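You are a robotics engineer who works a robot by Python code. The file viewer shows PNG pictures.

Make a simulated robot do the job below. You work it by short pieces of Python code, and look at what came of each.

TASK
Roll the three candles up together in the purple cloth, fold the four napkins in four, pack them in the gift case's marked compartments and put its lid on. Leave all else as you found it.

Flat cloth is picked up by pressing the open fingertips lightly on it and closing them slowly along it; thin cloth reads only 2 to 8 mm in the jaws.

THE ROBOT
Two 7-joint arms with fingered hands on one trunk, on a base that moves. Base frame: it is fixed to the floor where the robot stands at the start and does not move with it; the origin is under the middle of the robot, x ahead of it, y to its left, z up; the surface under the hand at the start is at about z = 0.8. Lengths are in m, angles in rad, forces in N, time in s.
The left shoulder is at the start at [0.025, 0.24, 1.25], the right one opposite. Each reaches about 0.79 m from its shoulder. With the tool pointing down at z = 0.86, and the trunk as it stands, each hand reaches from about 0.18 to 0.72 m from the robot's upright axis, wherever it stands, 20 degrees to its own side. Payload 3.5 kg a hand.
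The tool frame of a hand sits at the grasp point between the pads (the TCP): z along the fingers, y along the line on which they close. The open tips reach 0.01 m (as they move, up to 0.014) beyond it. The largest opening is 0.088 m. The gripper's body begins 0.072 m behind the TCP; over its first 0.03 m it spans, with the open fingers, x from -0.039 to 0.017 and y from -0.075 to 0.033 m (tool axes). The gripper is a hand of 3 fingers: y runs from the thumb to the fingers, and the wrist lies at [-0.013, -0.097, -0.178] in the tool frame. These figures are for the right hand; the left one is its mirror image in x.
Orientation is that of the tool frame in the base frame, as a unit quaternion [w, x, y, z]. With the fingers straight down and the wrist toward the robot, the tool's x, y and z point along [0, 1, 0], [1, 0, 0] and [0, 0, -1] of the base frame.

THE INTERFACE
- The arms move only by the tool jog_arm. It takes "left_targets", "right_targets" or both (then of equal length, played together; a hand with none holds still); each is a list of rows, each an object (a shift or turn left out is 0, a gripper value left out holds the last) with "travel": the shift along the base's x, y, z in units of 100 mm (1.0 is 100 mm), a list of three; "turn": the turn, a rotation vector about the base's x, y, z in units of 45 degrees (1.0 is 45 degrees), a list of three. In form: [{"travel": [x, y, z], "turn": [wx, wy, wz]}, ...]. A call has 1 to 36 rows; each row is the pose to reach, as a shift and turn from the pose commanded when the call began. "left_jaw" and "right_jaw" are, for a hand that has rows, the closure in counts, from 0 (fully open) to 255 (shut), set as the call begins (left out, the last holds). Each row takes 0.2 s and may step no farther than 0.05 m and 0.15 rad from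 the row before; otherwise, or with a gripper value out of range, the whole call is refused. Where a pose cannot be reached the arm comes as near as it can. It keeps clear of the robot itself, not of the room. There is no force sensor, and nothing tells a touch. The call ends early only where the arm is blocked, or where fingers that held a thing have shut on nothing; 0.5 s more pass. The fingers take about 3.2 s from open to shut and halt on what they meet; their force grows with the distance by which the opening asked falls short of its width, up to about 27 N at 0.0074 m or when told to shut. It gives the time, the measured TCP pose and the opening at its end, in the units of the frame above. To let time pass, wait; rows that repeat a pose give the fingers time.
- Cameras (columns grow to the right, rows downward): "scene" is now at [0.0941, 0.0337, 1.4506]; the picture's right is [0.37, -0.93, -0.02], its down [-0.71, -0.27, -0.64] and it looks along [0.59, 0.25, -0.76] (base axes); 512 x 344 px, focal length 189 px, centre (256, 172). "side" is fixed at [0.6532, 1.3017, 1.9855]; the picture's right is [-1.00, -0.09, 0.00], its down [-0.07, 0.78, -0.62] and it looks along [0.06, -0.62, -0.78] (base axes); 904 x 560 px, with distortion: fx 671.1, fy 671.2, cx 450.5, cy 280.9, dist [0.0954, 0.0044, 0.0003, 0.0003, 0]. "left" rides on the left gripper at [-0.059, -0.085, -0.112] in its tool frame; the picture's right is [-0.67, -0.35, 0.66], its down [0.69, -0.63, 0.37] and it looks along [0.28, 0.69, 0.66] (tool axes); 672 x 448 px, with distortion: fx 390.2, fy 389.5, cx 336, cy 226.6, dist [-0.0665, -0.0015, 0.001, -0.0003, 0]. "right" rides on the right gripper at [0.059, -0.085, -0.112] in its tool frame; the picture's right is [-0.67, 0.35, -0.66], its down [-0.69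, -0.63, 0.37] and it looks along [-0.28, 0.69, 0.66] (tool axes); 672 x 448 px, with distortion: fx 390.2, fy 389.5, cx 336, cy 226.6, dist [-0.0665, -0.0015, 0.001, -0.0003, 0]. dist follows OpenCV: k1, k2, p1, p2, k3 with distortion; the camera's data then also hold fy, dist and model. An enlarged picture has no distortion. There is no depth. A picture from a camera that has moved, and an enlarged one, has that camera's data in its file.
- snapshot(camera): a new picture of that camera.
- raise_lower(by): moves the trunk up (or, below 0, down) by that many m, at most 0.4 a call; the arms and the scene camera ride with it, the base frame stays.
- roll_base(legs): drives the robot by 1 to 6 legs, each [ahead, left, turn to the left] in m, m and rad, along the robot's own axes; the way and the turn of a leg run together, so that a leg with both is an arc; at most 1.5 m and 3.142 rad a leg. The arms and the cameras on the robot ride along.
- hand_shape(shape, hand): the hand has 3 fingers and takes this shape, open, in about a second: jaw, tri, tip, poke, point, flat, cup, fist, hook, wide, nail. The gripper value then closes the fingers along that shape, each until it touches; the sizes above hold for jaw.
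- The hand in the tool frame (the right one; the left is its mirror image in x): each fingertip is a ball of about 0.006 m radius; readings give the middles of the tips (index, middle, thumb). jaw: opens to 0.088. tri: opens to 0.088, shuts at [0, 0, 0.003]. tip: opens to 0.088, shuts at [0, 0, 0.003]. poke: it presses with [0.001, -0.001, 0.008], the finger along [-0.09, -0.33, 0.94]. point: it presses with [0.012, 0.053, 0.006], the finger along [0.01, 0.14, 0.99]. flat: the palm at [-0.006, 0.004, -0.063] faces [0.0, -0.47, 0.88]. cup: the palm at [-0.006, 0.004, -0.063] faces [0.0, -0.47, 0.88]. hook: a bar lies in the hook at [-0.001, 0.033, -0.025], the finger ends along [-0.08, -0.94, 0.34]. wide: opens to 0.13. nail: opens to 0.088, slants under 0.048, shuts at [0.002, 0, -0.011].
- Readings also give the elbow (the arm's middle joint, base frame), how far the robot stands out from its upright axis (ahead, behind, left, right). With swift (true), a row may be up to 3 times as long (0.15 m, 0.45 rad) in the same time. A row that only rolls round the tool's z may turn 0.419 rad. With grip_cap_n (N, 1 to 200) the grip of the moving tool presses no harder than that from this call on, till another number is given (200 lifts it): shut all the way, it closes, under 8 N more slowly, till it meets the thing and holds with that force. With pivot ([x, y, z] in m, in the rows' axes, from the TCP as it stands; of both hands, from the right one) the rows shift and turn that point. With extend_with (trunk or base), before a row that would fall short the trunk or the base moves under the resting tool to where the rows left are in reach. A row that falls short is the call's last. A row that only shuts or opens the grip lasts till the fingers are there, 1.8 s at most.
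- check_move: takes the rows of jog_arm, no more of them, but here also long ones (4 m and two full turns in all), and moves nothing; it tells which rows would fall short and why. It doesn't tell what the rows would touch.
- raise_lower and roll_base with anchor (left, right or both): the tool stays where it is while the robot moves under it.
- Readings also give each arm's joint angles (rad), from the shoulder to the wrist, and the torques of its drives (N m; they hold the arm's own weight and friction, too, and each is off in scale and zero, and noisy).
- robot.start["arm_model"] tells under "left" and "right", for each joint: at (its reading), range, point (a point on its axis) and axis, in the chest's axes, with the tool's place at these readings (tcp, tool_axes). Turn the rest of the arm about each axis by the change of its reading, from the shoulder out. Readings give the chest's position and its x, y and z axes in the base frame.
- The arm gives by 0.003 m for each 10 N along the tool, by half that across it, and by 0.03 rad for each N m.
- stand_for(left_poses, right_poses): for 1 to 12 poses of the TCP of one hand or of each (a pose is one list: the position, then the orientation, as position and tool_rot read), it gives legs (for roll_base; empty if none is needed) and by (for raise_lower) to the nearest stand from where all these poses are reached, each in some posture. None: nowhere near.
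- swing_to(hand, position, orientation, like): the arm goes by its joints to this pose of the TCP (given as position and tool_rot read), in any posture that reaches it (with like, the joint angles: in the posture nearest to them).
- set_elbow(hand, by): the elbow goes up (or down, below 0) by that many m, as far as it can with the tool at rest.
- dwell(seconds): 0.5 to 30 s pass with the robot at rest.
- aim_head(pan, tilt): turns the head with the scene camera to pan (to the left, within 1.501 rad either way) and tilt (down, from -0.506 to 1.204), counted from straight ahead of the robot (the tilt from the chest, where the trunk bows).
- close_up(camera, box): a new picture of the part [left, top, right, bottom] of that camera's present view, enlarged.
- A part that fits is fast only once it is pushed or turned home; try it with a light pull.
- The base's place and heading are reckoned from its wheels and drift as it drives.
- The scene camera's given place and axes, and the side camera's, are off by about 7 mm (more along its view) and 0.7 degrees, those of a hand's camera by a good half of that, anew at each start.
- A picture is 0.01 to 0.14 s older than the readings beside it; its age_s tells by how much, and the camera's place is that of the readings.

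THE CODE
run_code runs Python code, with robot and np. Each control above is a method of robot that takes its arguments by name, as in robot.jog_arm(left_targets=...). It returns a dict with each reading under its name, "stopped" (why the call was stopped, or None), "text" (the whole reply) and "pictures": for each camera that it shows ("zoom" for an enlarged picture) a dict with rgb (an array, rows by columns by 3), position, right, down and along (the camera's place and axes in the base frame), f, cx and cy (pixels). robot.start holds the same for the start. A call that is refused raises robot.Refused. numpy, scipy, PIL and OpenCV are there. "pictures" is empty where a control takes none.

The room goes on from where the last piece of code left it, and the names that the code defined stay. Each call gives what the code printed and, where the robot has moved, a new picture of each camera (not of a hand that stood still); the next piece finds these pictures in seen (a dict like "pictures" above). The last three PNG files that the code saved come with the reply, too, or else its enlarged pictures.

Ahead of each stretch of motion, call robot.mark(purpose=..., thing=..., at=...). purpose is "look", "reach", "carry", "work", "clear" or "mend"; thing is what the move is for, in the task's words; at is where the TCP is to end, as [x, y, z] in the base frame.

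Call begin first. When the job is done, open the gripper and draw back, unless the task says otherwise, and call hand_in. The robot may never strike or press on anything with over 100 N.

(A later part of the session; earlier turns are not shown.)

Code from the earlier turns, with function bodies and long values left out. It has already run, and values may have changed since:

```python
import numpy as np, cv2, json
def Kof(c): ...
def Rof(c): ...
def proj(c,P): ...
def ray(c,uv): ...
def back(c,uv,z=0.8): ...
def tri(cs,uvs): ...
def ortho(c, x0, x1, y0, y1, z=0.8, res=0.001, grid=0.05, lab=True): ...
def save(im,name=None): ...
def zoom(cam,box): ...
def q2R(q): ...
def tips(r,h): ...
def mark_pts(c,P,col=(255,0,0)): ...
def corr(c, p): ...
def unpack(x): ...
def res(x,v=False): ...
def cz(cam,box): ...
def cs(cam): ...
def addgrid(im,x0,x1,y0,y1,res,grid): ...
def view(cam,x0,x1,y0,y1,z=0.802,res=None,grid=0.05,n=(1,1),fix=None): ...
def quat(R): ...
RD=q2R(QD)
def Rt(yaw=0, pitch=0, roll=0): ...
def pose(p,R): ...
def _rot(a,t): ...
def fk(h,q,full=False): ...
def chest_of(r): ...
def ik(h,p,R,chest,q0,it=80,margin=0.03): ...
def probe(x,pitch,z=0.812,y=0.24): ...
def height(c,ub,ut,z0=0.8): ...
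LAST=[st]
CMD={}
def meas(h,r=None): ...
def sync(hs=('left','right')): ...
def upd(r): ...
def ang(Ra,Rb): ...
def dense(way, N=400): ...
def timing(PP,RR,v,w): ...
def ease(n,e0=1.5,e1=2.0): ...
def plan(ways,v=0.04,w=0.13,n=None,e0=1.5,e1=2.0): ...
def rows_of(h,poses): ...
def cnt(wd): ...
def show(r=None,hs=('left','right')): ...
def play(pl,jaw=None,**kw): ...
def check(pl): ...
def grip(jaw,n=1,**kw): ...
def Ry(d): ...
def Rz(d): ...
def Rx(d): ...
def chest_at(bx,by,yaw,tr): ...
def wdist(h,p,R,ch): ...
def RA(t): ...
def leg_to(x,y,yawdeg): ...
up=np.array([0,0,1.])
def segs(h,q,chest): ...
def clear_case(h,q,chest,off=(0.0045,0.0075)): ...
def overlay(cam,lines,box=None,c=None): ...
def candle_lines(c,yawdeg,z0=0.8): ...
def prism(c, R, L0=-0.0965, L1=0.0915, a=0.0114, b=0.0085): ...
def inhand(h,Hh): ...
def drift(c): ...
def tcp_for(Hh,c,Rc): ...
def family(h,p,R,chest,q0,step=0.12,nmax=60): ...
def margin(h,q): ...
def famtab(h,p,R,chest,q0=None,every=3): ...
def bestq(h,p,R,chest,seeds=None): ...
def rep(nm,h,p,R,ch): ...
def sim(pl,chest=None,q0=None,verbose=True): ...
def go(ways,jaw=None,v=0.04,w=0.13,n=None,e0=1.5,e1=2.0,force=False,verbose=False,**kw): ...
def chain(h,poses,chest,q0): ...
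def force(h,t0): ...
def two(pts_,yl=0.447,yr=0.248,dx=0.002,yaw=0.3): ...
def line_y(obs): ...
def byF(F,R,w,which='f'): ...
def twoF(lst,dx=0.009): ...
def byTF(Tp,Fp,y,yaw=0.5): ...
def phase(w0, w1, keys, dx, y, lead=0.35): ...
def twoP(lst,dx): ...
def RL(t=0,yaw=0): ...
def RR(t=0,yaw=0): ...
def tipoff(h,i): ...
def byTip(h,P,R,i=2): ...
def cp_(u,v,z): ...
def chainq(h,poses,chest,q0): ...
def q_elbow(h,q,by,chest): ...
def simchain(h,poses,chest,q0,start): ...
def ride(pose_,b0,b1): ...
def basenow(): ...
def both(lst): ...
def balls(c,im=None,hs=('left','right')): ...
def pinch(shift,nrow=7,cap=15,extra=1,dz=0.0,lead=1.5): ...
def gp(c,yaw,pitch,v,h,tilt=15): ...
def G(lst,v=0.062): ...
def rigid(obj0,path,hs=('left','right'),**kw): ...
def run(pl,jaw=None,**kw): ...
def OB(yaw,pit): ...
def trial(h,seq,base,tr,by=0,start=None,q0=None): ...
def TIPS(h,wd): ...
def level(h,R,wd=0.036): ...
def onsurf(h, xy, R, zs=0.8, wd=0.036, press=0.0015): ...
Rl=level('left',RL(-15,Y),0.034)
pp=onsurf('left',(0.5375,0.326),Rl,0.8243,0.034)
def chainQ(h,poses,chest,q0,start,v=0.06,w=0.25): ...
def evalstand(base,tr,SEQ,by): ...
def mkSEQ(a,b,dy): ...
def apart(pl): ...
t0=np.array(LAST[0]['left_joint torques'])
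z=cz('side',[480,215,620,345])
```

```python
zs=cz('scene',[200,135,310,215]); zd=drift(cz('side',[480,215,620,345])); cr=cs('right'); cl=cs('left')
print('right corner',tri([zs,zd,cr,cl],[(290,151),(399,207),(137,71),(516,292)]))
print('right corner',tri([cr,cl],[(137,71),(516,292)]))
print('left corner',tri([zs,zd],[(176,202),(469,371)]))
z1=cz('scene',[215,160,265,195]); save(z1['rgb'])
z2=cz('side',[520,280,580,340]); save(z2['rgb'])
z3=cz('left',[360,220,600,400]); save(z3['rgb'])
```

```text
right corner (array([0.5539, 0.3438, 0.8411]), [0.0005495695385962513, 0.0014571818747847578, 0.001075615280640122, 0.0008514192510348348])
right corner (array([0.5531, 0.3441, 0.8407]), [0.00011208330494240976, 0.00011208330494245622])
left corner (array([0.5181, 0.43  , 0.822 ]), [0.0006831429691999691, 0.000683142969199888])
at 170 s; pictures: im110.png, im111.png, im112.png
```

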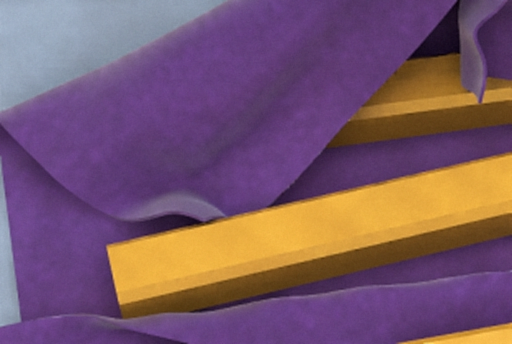

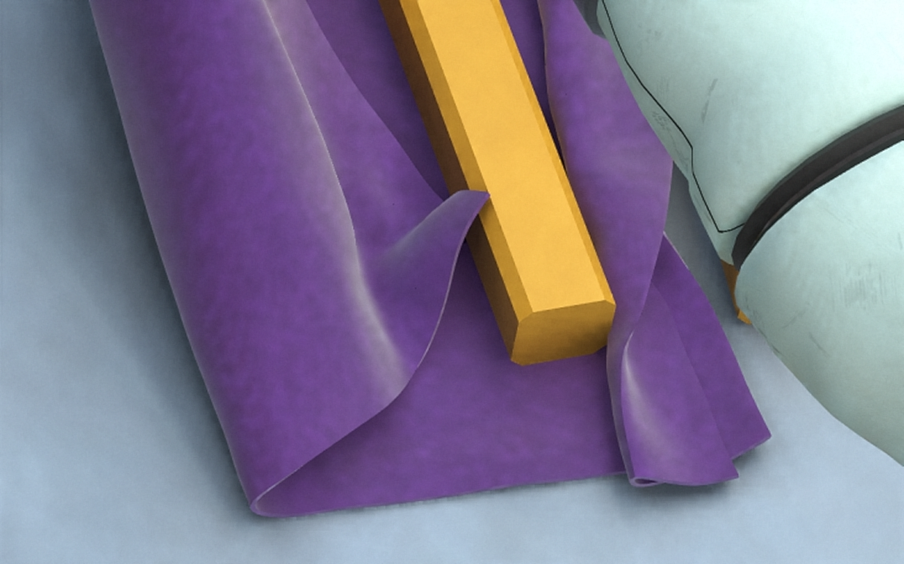

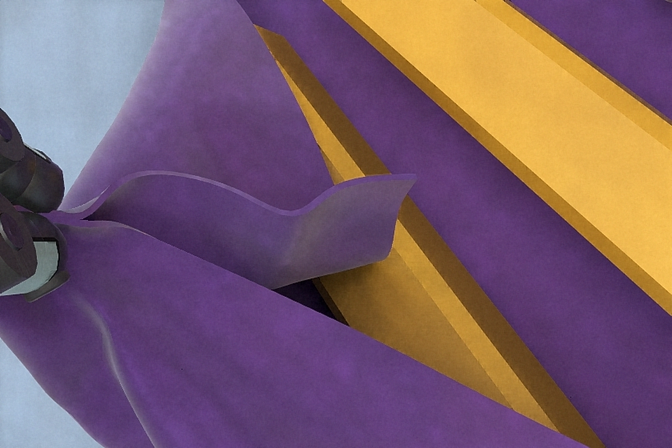

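```python
ch=chest_of(LAST[0])
for ln,yw in [(-40,0),(-40,-10),(-45,-15),(-35,-15)]:
  for by in [0,-0.05,-0.1]:
    Rg=RR(ln,yw); P=np.array([0.561,0.3435,0.846])
    q=q_elbow('right',LAST[0]['right_joint angles'],by,ch) if by else LAST[0]['right_joint angles']
    r1=chainQ('right',[([0.50,0.27,0.90],Rz(45)@Ry(-15)@RD),(P-Rg[:,2]*0.035,Rg),(P,Rg)],ch,q,CMD['right'])
    r2=chainQ('right',[([0.57,0.28,0.87],RR(ln,yw)),([0.62,0.26,0.89],RR(-25,yw)),([0.68,0.27,0.875],RR(-15,yw))],ch,r1['q'],r1['end'])
    print(ln,yw,by,[(round(r['worst'],4),round(r['mg'],2),int(r['j']),r['cl'],round(r['q6'],2)) for r in (r1,r2)])
```

```text
-40 0 0 [(np.float64(0.0002), np.float64(0.21), 4, np.float64(0.147), np.float64(0.76)), (np.float64(0.0001), np.float64(0.5), 5, np.float64(0.151), np.float64(0.49))]
-40 0 -0.05 [(np.float64(0.0002), np.float64(0.21), 4, np.float64(0.13), np.float64(0.87)), (np.float64(0.0001), np.float64(0.55), 4, np.float64(0.137), np.float64(0.73))]
-40 0 -0.1 [(np.float64(0.0002), np.float64(0.22), 4, np.float64(0.117), np.float64(0.97)), (np.float64(0.0002), np.float64(0.56), 4, np.float64(0.123), np.float64(0.88))]
-40 -10 0 [(np.float64(0.0002), np.float64(0.21), 4, np.float64(0.144), np.float64(0.99)), (np.float64(0.0001), np.float64(0.5), 4, np.float64(0.149), np.float64(0.58))]
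-40 -10 -0.05 [(np.float64(0.0002), np.float64(0.21), 4, np.float64(0.126), np.float64(1.06)), (np.float64(0.0001), np.float64(0.51), 4, np.float64(0.132), np.float64(0.82))]
-40 -10 -0.1 [(np.float64(0.0002), np.float64(0.22), 4, np.float64(0.114), np.float64(1.12)), (np.float64(0.0002), np.float64(0.51), 4, np.float64(0.121), np.float64(1.0))]
-45 -15 0 [(np.float64(0.0002), np.float64(0.21), 4, np.float64(0.136), np.float64(1.03)), (np.float64(0.0001), np.float64(0.45), 4, np.float64(0.14), np.float64(0.62))]
-45 -15 -0.05 [(np.float64(0.0002), np.float64(0.21), 4, np.float64(0.12), np.float64(1.16)), (np.float64(0.0001), np.float64(0.45), 4, np.float64(0.126), np.float64(0.84))]
-45 -15 -0.1 [(np.float64(0.0002), np.float64(0.22), 4, np.float64(0.111), np.float64(1.19)), (np.float64(0.0001), np.float64(0.46), 4, np.float64(0.116), np.float64(1.0))]
-35 -15 0 [(np.float64(0.0001), np.float64(0.21), 4, np.float64(0.15), np.float64(0.99)), (np.float64(0.0002), np.float64(0.52), 4, np.float64(0.155), np.float64(0.71))]
-35 -15 -0.05 [(np.float64(0.0001), np.float64(0.21), 4, np.float64(0.13), np.float64(1.15)), (np.float64(0.0001), np.float64(0.52), 4, np.float64(0.137), np.float64(0.92))]
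-35 -15 -0.1 [(np.float64(0.0002), np.float64(0.22), 4, np.float64(0.116), np.float64(1.22)), (np.float64(0.0002), np.float64(0.53), 4, np.float64(0.122), np.float64(1.08))]
at 170 s; pictures: none, as the robot has not moved
```

```python
Rg=RR(-40,-5); P=np.array([0.561,0.3435,0.846])
pl=plan({'right':[([0.50,0.26,0.895],Rz(50)@Ry(-18)@RD),(P-Rg[:,2]*0.035,Rg)]})
pl2=dict(pl); pl2['left']=[CMD['left']]*len(pl['right']); sim(pl2); print(apart(pl2))
if sim.ok and apart(pl2).min()>0.055:
    robot.mark(purpose='mend',thing='purple cloth',at=[float(v) for v in P])
    run(pl,{'right':0.022}); show()
    T=TIPS('right',0.022)@Rg.T+P
    save(overlay('right',list(T)+[[0.553,0.344,0.841]],box=[150,150,600,450-2]))
    save(overlay('left',list(T)+[[0.553,0.344,0.841]]))
```

```text
right OK rows 15 worst 0.0001 q [ 1.04  0.81 -1.22  2.06  0.68 -1.    0.26] elbow [ 0.362 -0.021  1.043] arm to case/table [0.162 0.217] limit 4 0.21 step 0.16
left OK rows 15 worst 0.0 q [ 1.18  0.47 -0.94  1.49  1.47 -1.25  0.05] elbow [0.398 0.667 1.046] arm to case/table [0.375 0.246] limit 2 0.87 step 0.01
arms apart 0.085
[0.113 0.103 0.094 0.088 0.084 0.083 0.084 0.086 0.085 0.087 0.085 0.077 0.069 0.064 0.063]
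right OK rows 15 worst 0.0001 q [ 1.04  0.81 -1.22  2.06  0.68 -1.    0.26] elbow [ 0.362 -0.021  1.043] arm to case/table [0.162 0.217] limit 4 0.21 step 0.16
left p [0.5949 0.3381 0.9001] err mm [-0.1  0.1  0.1] ang 0.1 w 0.0 elb [0.397, 0.669, 1.046] q [1.183, 0.473, -0.939, 1.497, 1.468, -1.251, 0.056]
right p [0.5382 0.3457 0.8733] err mm [-0.4  0.2  0.5] ang 0.3 w 0.0209 elb [0.358, -0.021, 1.044] q [1.028, 0.817, -1.208, 2.072, 0.686, -1.005, 0.251]
t 173.6 base [0.0607, 0.3733, 0.009] chest [0.0725, 0.3724, 1.1606] [0.9916, 0.01, -0.129] trunk [-0.237, 0.217]
at 174 s; pictures: scene, right, side, im113.png, im114.png
```

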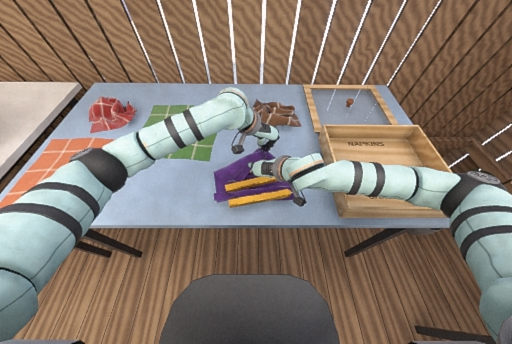

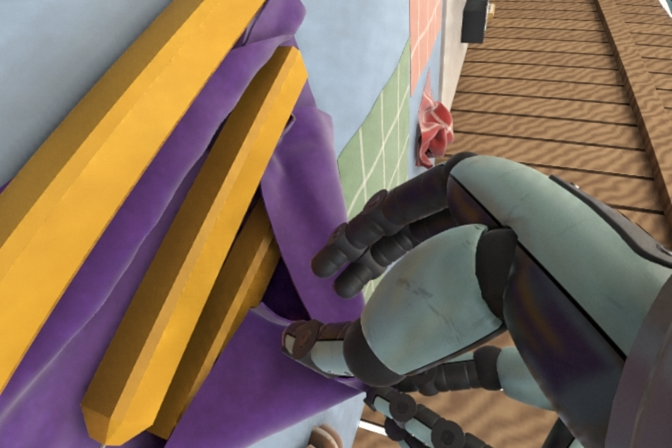

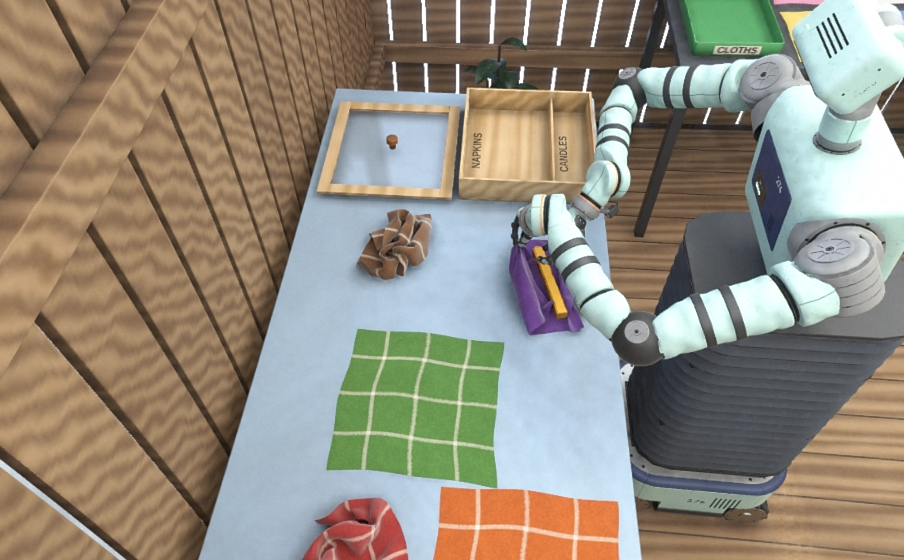

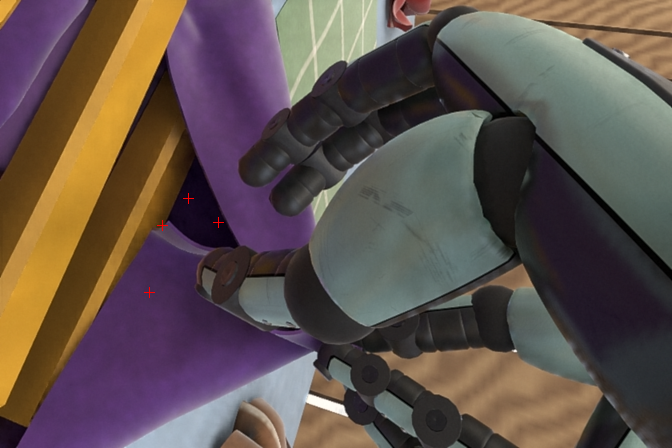

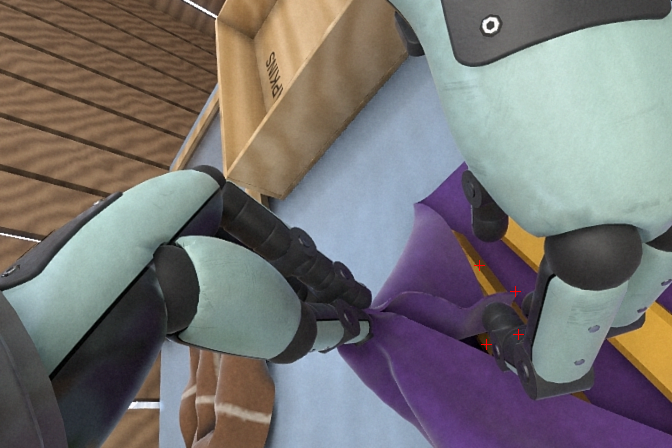

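```python
go({'right':[(P,Rg)]},v=0.02)
grip({'right':0},n=2,grip_cap_n=15)
print(LAST[0]['right_fingertips'])
z=cz('right',[220,200,420,400]); save(z['rgb'])
```

```text
[[0.0049, 0.0015, 0.0027], [-0.0066, 0.0004, 0.0051], [0.0001, -0.0057, 0.0034]]
at 177 s; pictures: scene, right, side, im115.png
```

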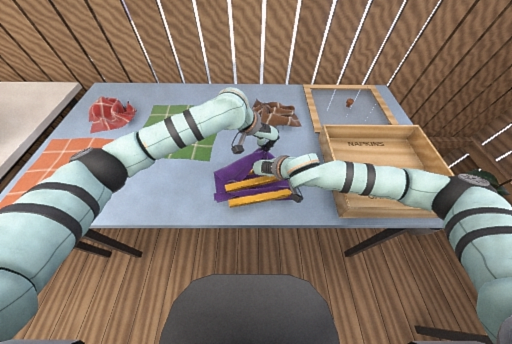

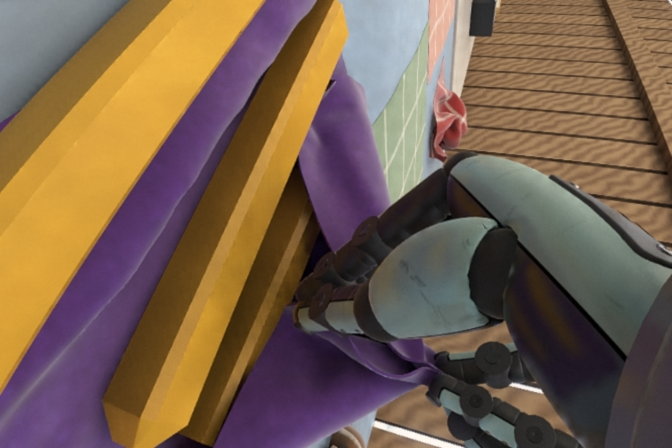

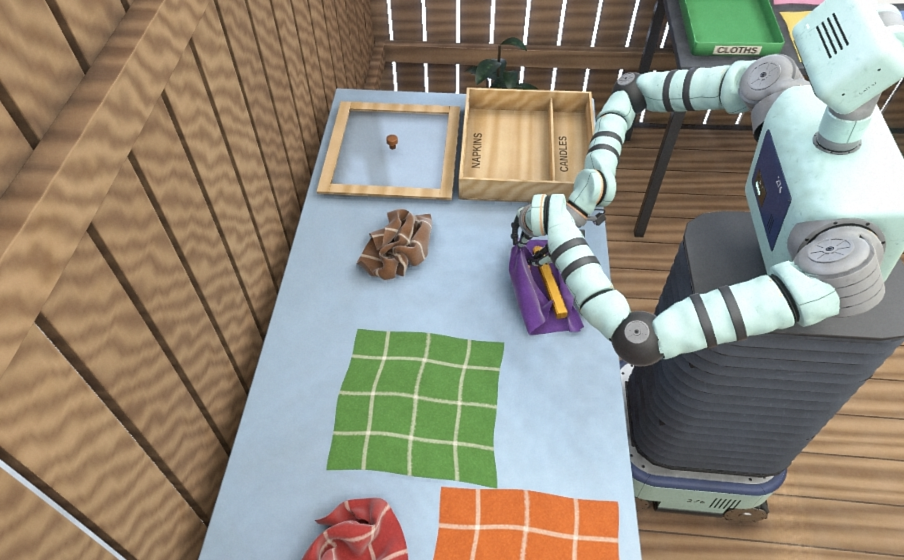

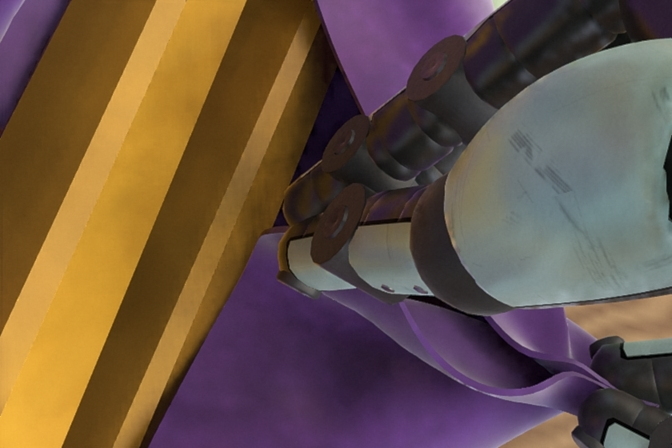

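```python
robot.mark(purpose='mend',thing='purple cloth',at=[0.60,0.265,0.885])
go({'right':[([0.562,0.31,0.86],Rg),([0.58,0.275,0.88],RR(-36,-3)),([0.60,0.266,0.887],RR(-33,0))]},v=0.025,verbose=True)
save(cz('scene',[200,135,310,215])['rgb'])
grip({'left':0.034},n=1)
go({'left':[([0.59,0.36,0.925],RL(-10,14)),([0.555,0.43,0.90],RL(-10,14)),([0.535,0.45,0.87],RL(-10,14))]},verbose=True)
show()
save(cz('scene',[200,135,310,215])['rgb'])
save(cz('side',[480,215,620,345])['rgb'])
```

```text
right OK rows 6 worst 0.0002 q [ 1.32  1.06 -1.45  1.84  1.26 -0.49 -0.34] elbow [ 0.365 -0.057  1.139] arm to case/table [0.145 0.193] limit 4 0.52 step 0.23
left OK rows 6 worst 0.0002 q [ 0.91  0.81 -0.87  1.88  1.46 -1.2   0.01] elbow [0.335 0.778 1.026] arm to case/table [0.386 0.23 ] limit 4 0.63 step 0.11
left p [0.5347 0.4497 0.8692] err mm [-0.3 -0.3 -0.8] ang 0.1 w 0.0356 elb [0.333, 0.779, 1.025] q [0.908, 0.801, -0.869, 1.887, 1.461, -1.211, 0.023]
right p [0.6004 0.2666 0.8872] err mm [0.4 0.6 0.2] ang 0.0 w 0.0 elb [0.363, -0.056, 1.145] q [1.332, 1.066, -1.47, 1.848, 1.251, -0.48, -0.335]
t 182.4 base [0.0607, 0.3733, 0.009] chest [0.0723, 0.3727, 1.1611] [0.9917, 0.0099, -0.1284] trunk [-0.237, 0.217]
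at 182 s; pictures: scene, right, left, side, im116.png, im117.png, im118.png
```

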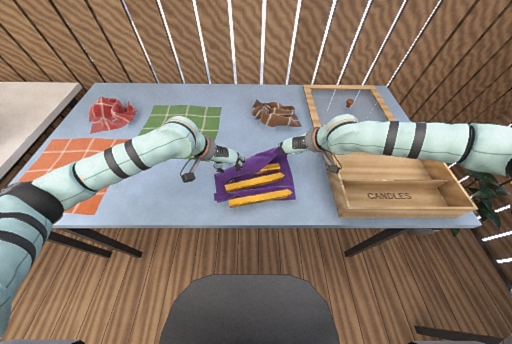

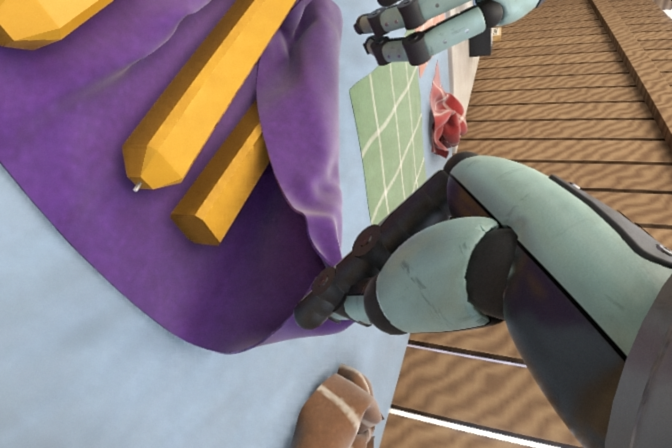

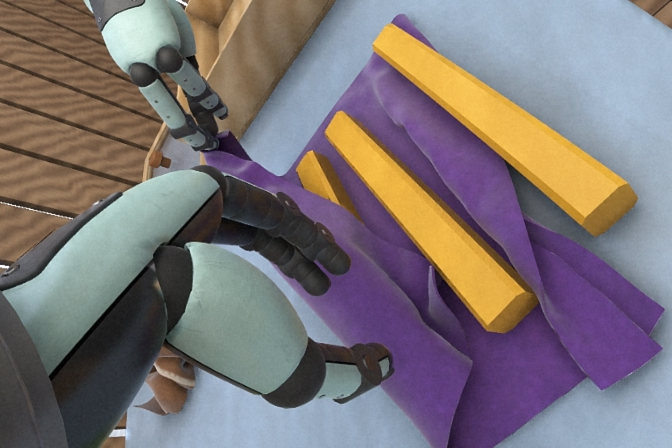

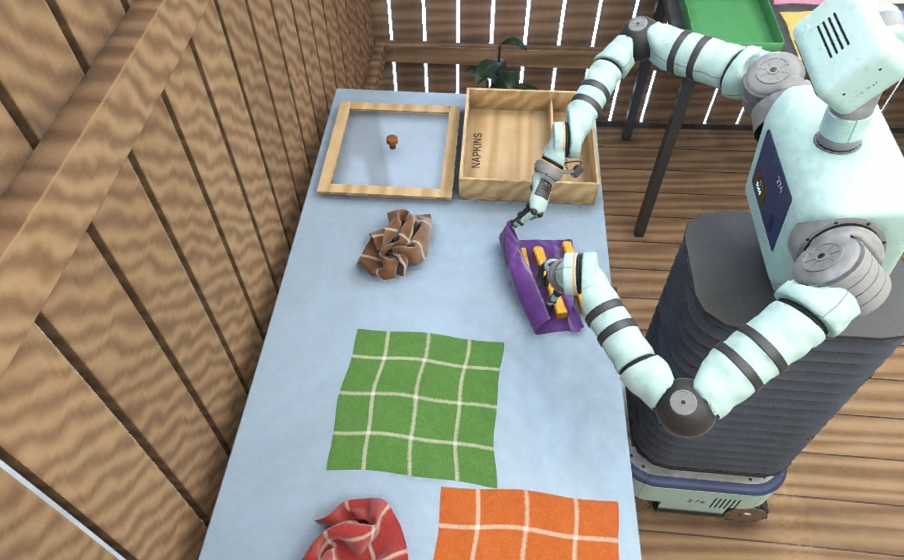

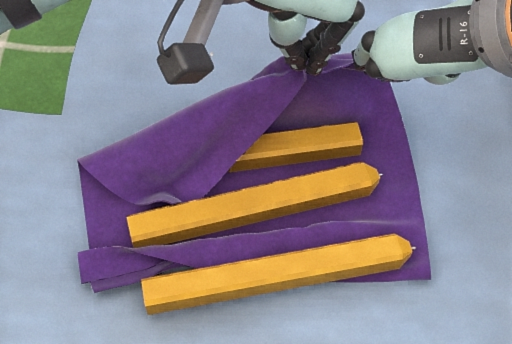

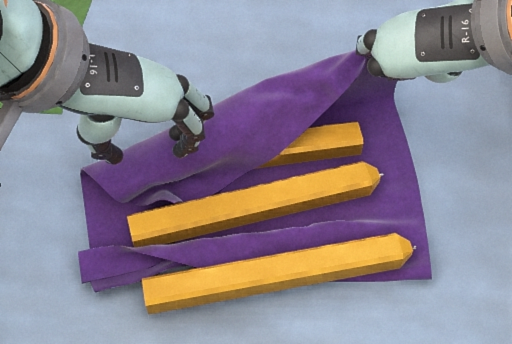

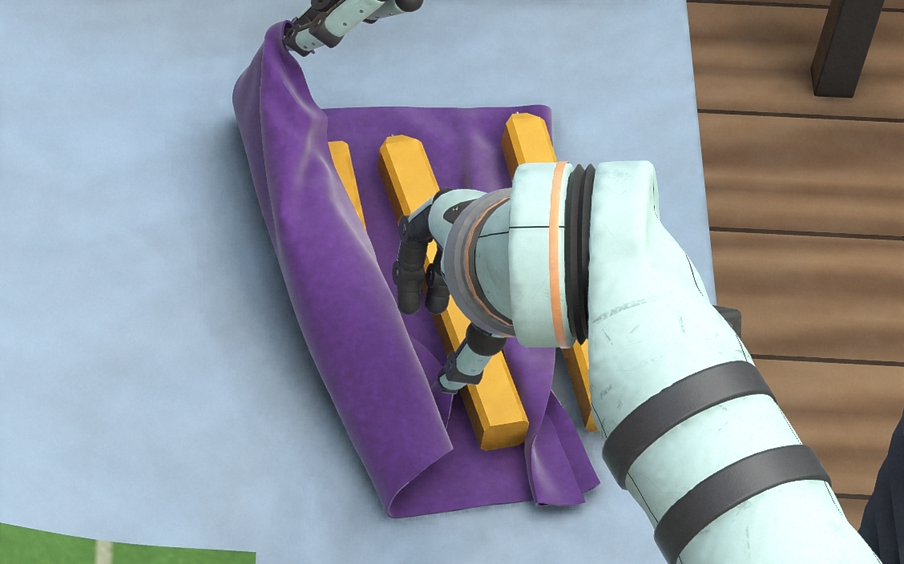

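```python
upd(robot.set_elbow(hand='right',by=-0.09)); sync(['right']); 
robot.mark(purpose='mend',thing='purple cloth',at=[0.71,0.262,0.85])
go({'right':[([0.65,0.262,0.895],RR(-25,0)),([0.69,0.258,0.875],RR(-20,0)),([0.71,0.258,0.85],RR(-18,0))]},v=0.025,verbose=True)
show()
save(cz('scene',[200,125,310,205])['rgb'])
save(cz('side',[470,215,610,345])['rgb'])
```

```text
right OK rows 7 worst 0.0002 q [ 1.2   0.58 -0.93  0.9   2.01 -1.13 -1.08] elbow [0.404 0.053 1.061] arm to case/table [0.161 0.223] limit 4 0.72 step 0.2
left p [0.5349 0.45   0.87  ] err mm [-0.1  0.   0. ] ang 0.2 w 0.0356 elb [0.333, 0.779, 1.025] q [0.909, 0.803, -0.867, 1.888, 1.461, -1.213, 0.026]
right p [0.7101 0.2578 0.8498] err mm [ 0.1 -0.2 -0.2] ang 0.2 w 0.0 elb [0.4, 0.05, 1.06] q [1.185, 0.588, -0.911, 0.92, 1.99, -1.14, -1.065]
t 186.0 base [0.0607, 0.3733, 0.009] chest [0.0727, 0.3731, 1.161] [0.9916, 0.0099, -0.1289] trunk [-0.237, 0.217]
at 186 s; pictures: scene, right, side, im119.png, im120.png
```

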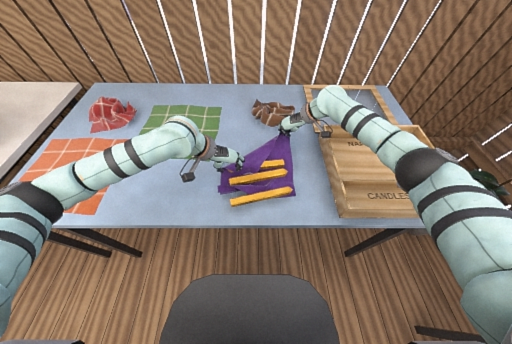

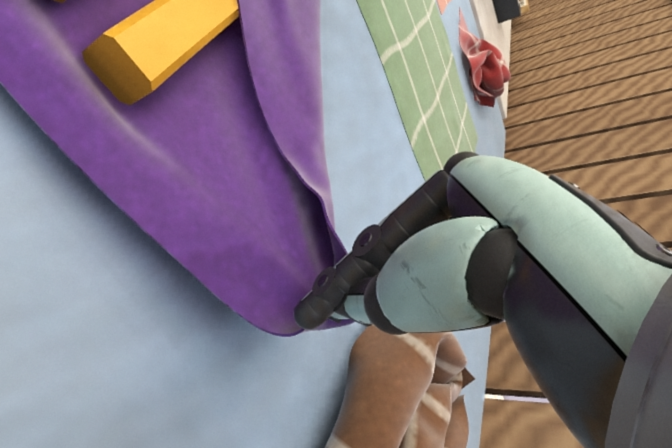

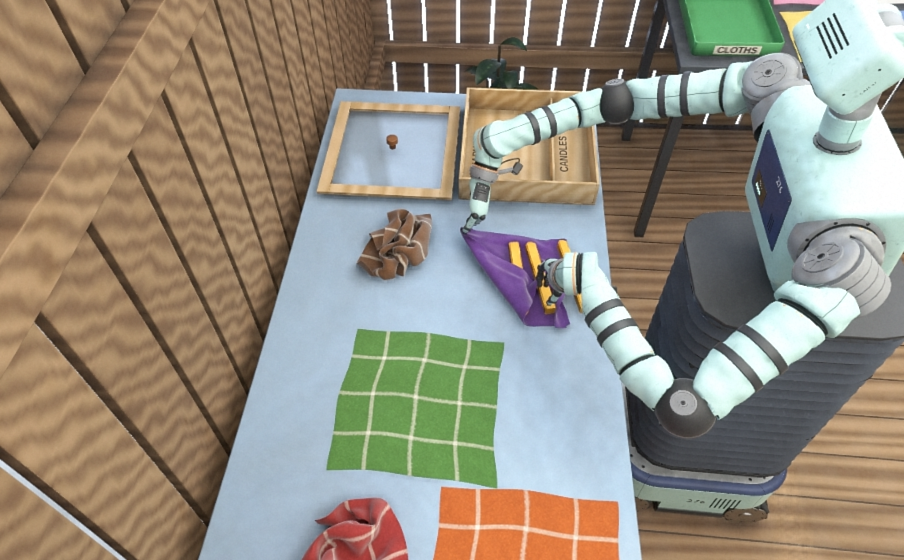

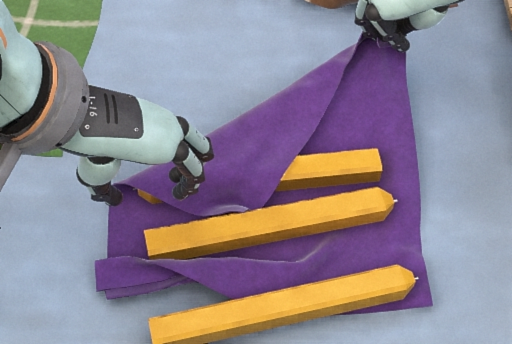

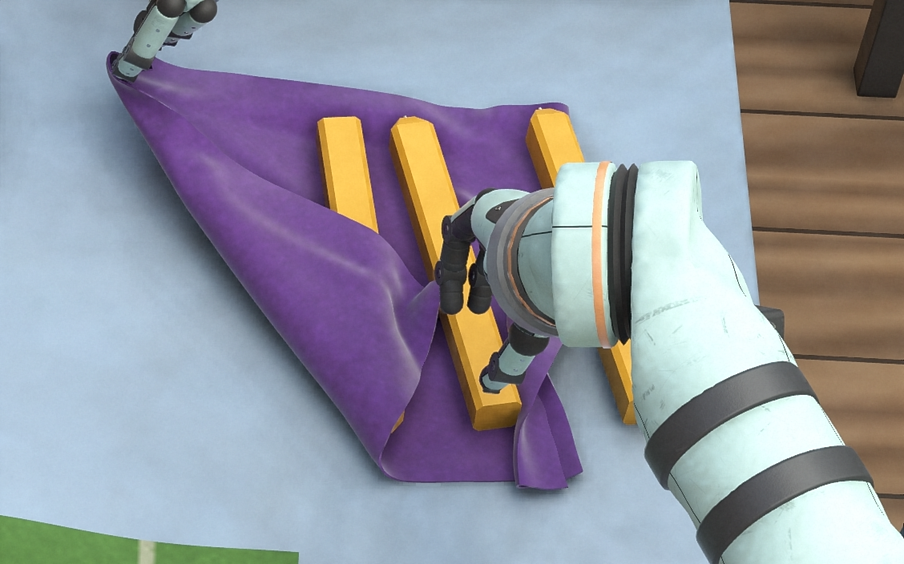

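```python
cl=cs('left'); save(cl['rgb'])
zd=drift(cz('side',[510,255,570,315])); save(zd['rgb'])
zs=cz('scene',[220,155,280,195]); save(zs['rgb'])
```

```text
at 186 s; pictures: im121.png, im122.png, im123.png
```

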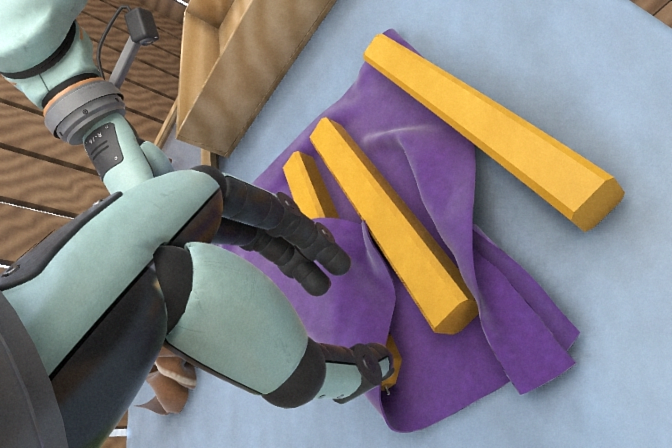

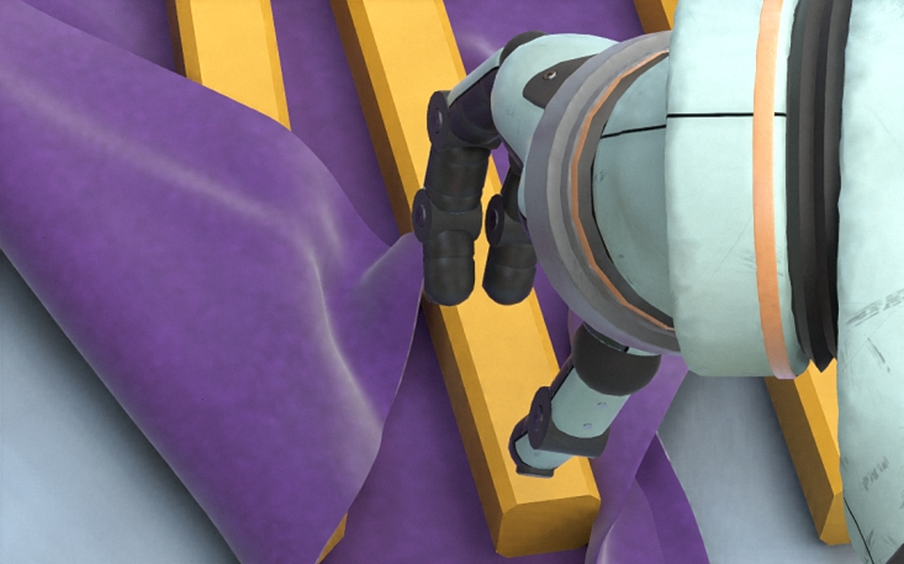

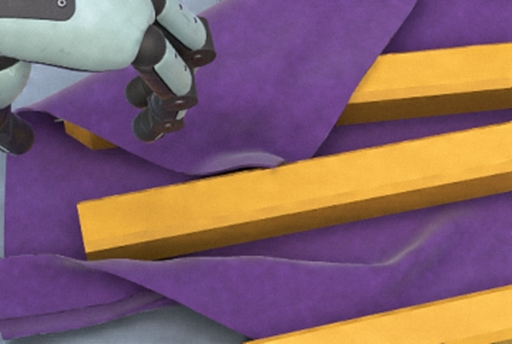

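```python
print(tri([cl,zs],[(363,220),(284,161)]), tri([cl,zd],[(363,220),(416,233)]))
im=view('scene',0.42,0.74,0.20,0.54,z=0.824,res=0.0004,grid=0.02); save(im)
im=view('side',0.42,0.74,0.20,0.54,z=0.824,res=0.0004,grid=0.02,fix=drift); save(im)
im=view('left',0.42,0.74,0.20,0.54,z=0.824,res=0.0004,grid=0.02); save(im)
```

```text
(array([0.5527, 0.3761, 0.8207]), [0.0009699722205953887, 0.0009699722205952633]) (array([0.5552, 0.3717, 0.816 ]), [0.00032900371756723986, 0.00032900371756725943])
at 186 s; pictures: im124.png, im125.png, im126.png
```

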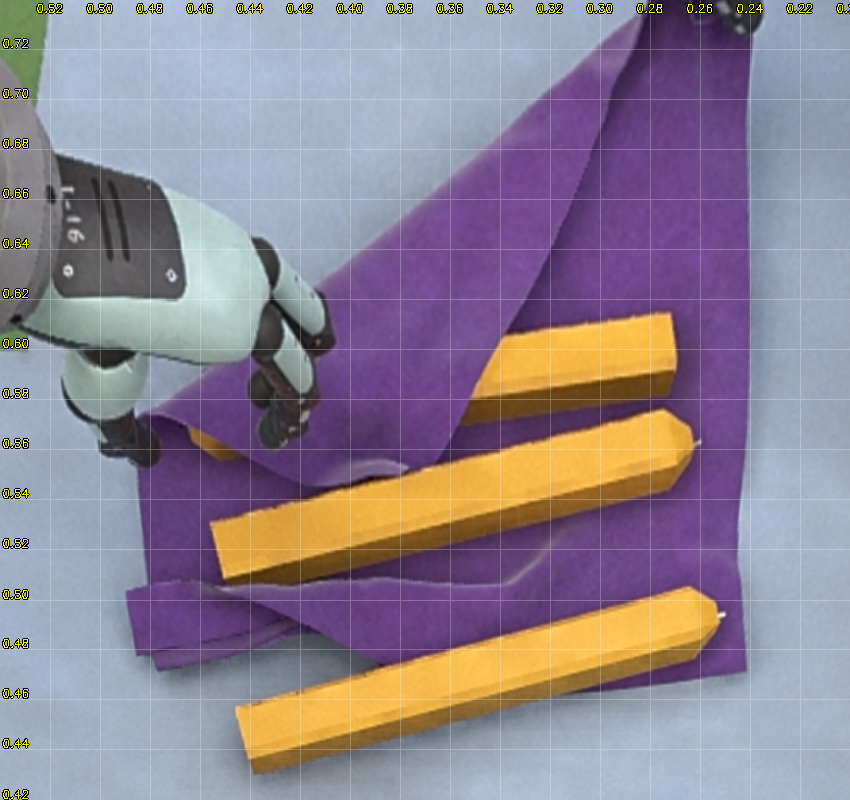

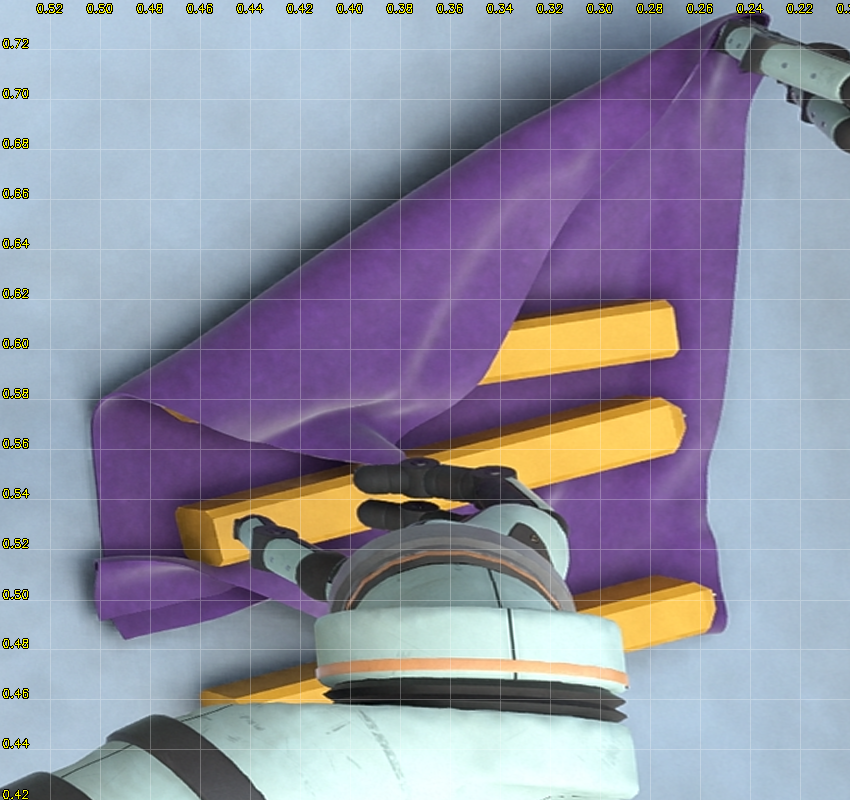

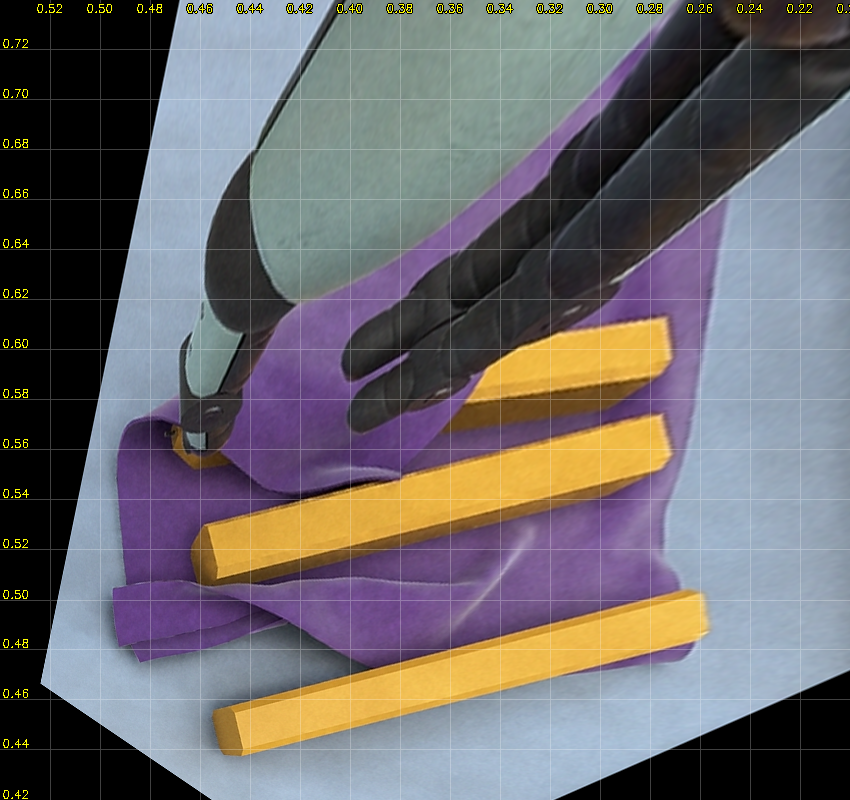

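```python
robot.mark(purpose='mend',thing='purple cloth',at=[0.556,0.395,0.815])
r=upd(robot.hand_shape(shape='tip',hand='left')); print(r['text'][:1500]); print(LAST[0]['left_fingertips'])
```

```text
clock: 186.9
left_position: [0.535, 0.4501, 0.87]
left_tool_rot: [-0.01, 0.989, 0.121, 0.088]
left_grip_width: 0.0778
left_shape: tip
left_fingertips: [[0.0002, 0.0492, 0.002], [0.0075, -0.0033, -0.0361], [-0.0005, -0.0487, 0.0021]]
left_joint angles: [0.909, 0.803, -0.867, 1.888, 1.461, -1.213, 0.026]
left_joint torques: [7.54, 4.94, 7.63, 2.76, 0.02, 0.39, 0.05]
left_elbow: [0.333, 0.779, 1.025]
right_position: [0.7101, 0.2579, 0.8498]
right_tool_rot: [0.157, -0.001, 0.988, 0.001]
right_grip_width: 0.0
right_shape: jaw
right_fingertips: [[0.0037, -0.0093, -0.0022], [-0.0112, 0.0091, 0.0068], [-0.0071, 0.0043, 0.0007]]
right_joint angles: [1.185, 0.588, -0.911, 0.92, 1.99, -1.14, -1.065]
right_joint torques: [11.3, 6.99, 5.17, 1.47, 0.11, 0.42, 0.05]
right_elbow: [0.4, 0.05, 1.061]
trunk travel left (down, up): [-0.237, 0.217]
robot x, y, heading: [0.0607, 0.3733, 0.009]
stands out: [0.67, 0.26, 0.48, 0.4]
chest position: [0.0727, 0.3732, 1.161]
chest axes: [[0.9916, 0.0099, -0.1289], [-0.01, 1.0, -0.0002], [0.1289, 0.0014, 0.9917]]
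head pan, tilt: [0.002, 0.848]
[[0.0002, 0.0492, 0.002], [0.0075, -0.0033, -0.0361], [-0.0005, -0.0487, 0.0021]]
at 187 s; pictures: scene, left, side
```

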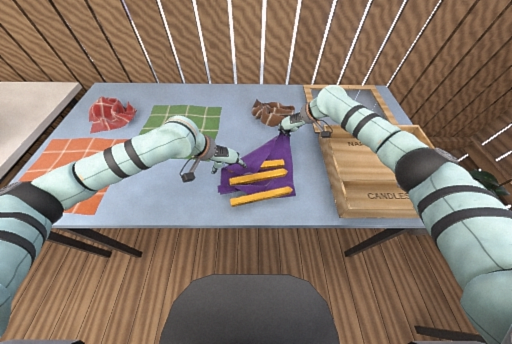

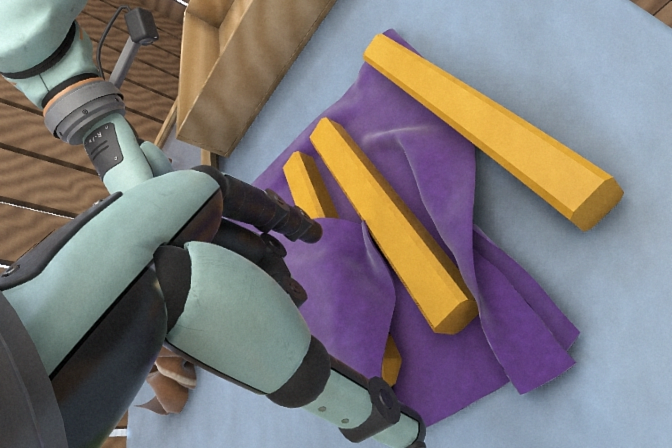

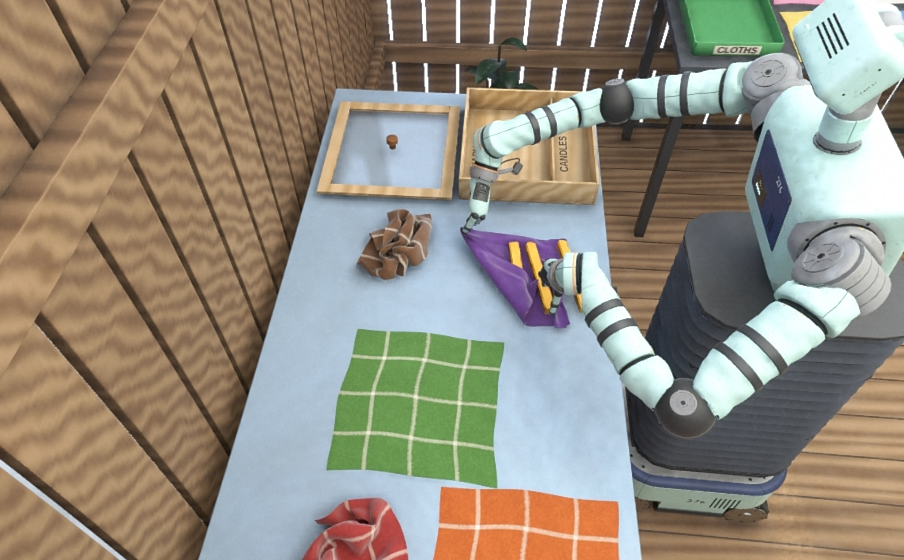

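```python
Rk=RL(-12,12); Pk=np.array([0.5585,0.393,0.8125])
go({'left':[(Pk+[-0.008,0.01,0.045],Rk),(Pk-Rk[:,2]*0.024,Rk)]},jaw={'left':0.038},v=0.015,verbose=True)
print(LAST[0]['left_fingertips'],LAST[0]['left_grip_width'])
T=np.array(LAST[0]['left_fingertips'])[[0,2]]@Rk.T+Pk
save(overlay('left',list(T)+list(T-up*0.006),box=[250,150,520,420]))
save(overlay('scene',list(T)+list(T-up*0.006),box=[220,155,280,195]))
```

```text
left OK rows 7 worst 0.0001 q [ 0.94  0.6  -0.93  1.69  1.33 -1.16 -0.03] elbow [0.354 0.723 1.001] arm to case/table [0.393 0.202] limit 4 0.64 step 0.04
[[0.0005, 0.0246, 0.0032], [0.0078, -0.0029, -0.0394], [0.0001, -0.0264, 0.0032]] 0.0374
at 189 s; pictures: scene, left, side, im127.png, im128.png
```

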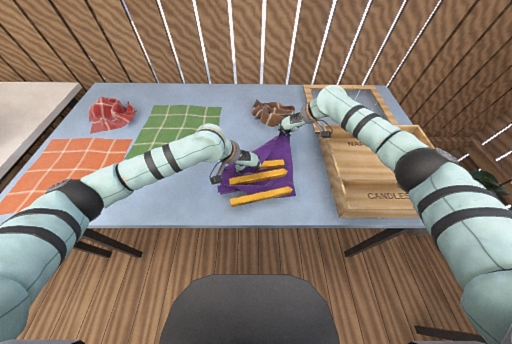

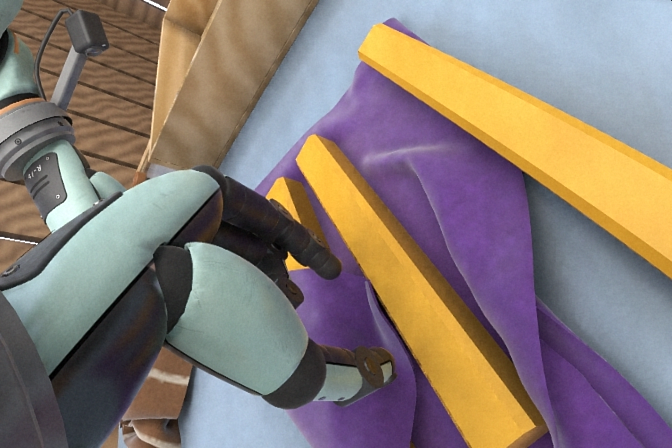

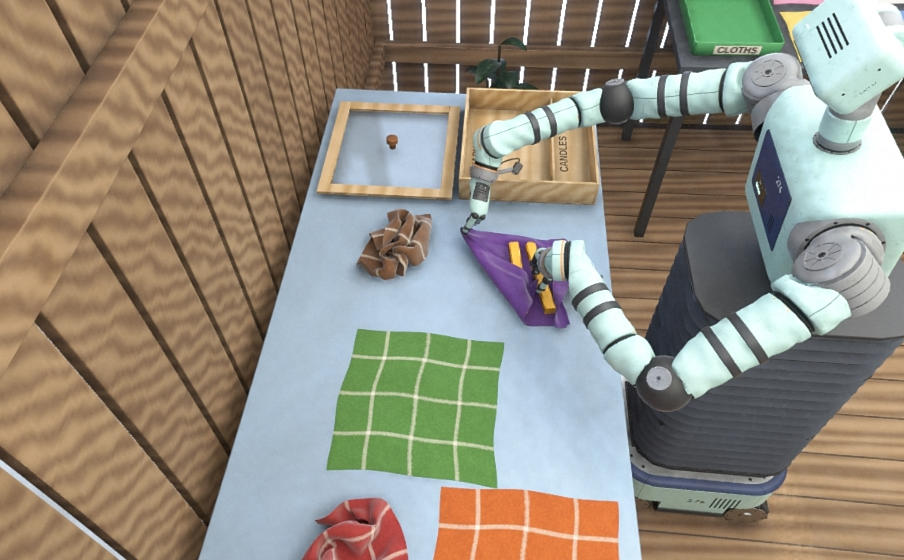

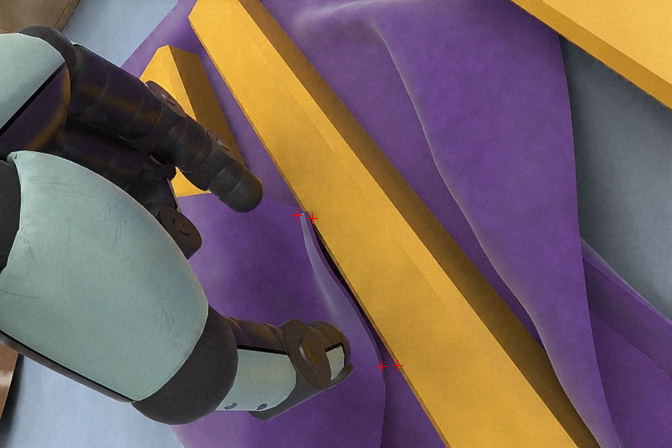

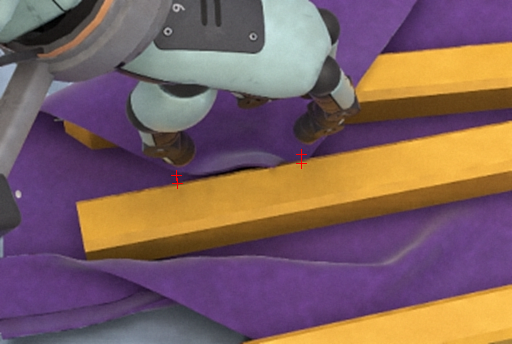

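```python
t0=np.array(LAST[0]['left_joint torques'])
go({'left':[(Pk,Rk)]},v=0.015); print(force('left',t0).round(1))
pinch({'left':[0,0,0]},nrow=6,extra=0); print(LAST[0]['left_fingertips'], force('left',t0).round(1))
robot.mark(purpose='mend',thing='purple cloth',at=[0.66,0.49,0.88])
go({'left':[(Pk+[-0.001,0.002,0.025],Rk),([0.57,0.415,0.872],RL(-8,12))]},v=0.025)
save(cz('scene',[200,125,310,205])['rgb'])
```

```text
[-0.2  0.4  0.7]
[[-0.0013, 0.0053, 0.0038], [0.0063, -0.0018, -0.0492], [0.0009, -0.0078, 0.0043]] [-2.1  2.2  2.4]
at 195 s; pictures: scene, left, side, im129.png
```

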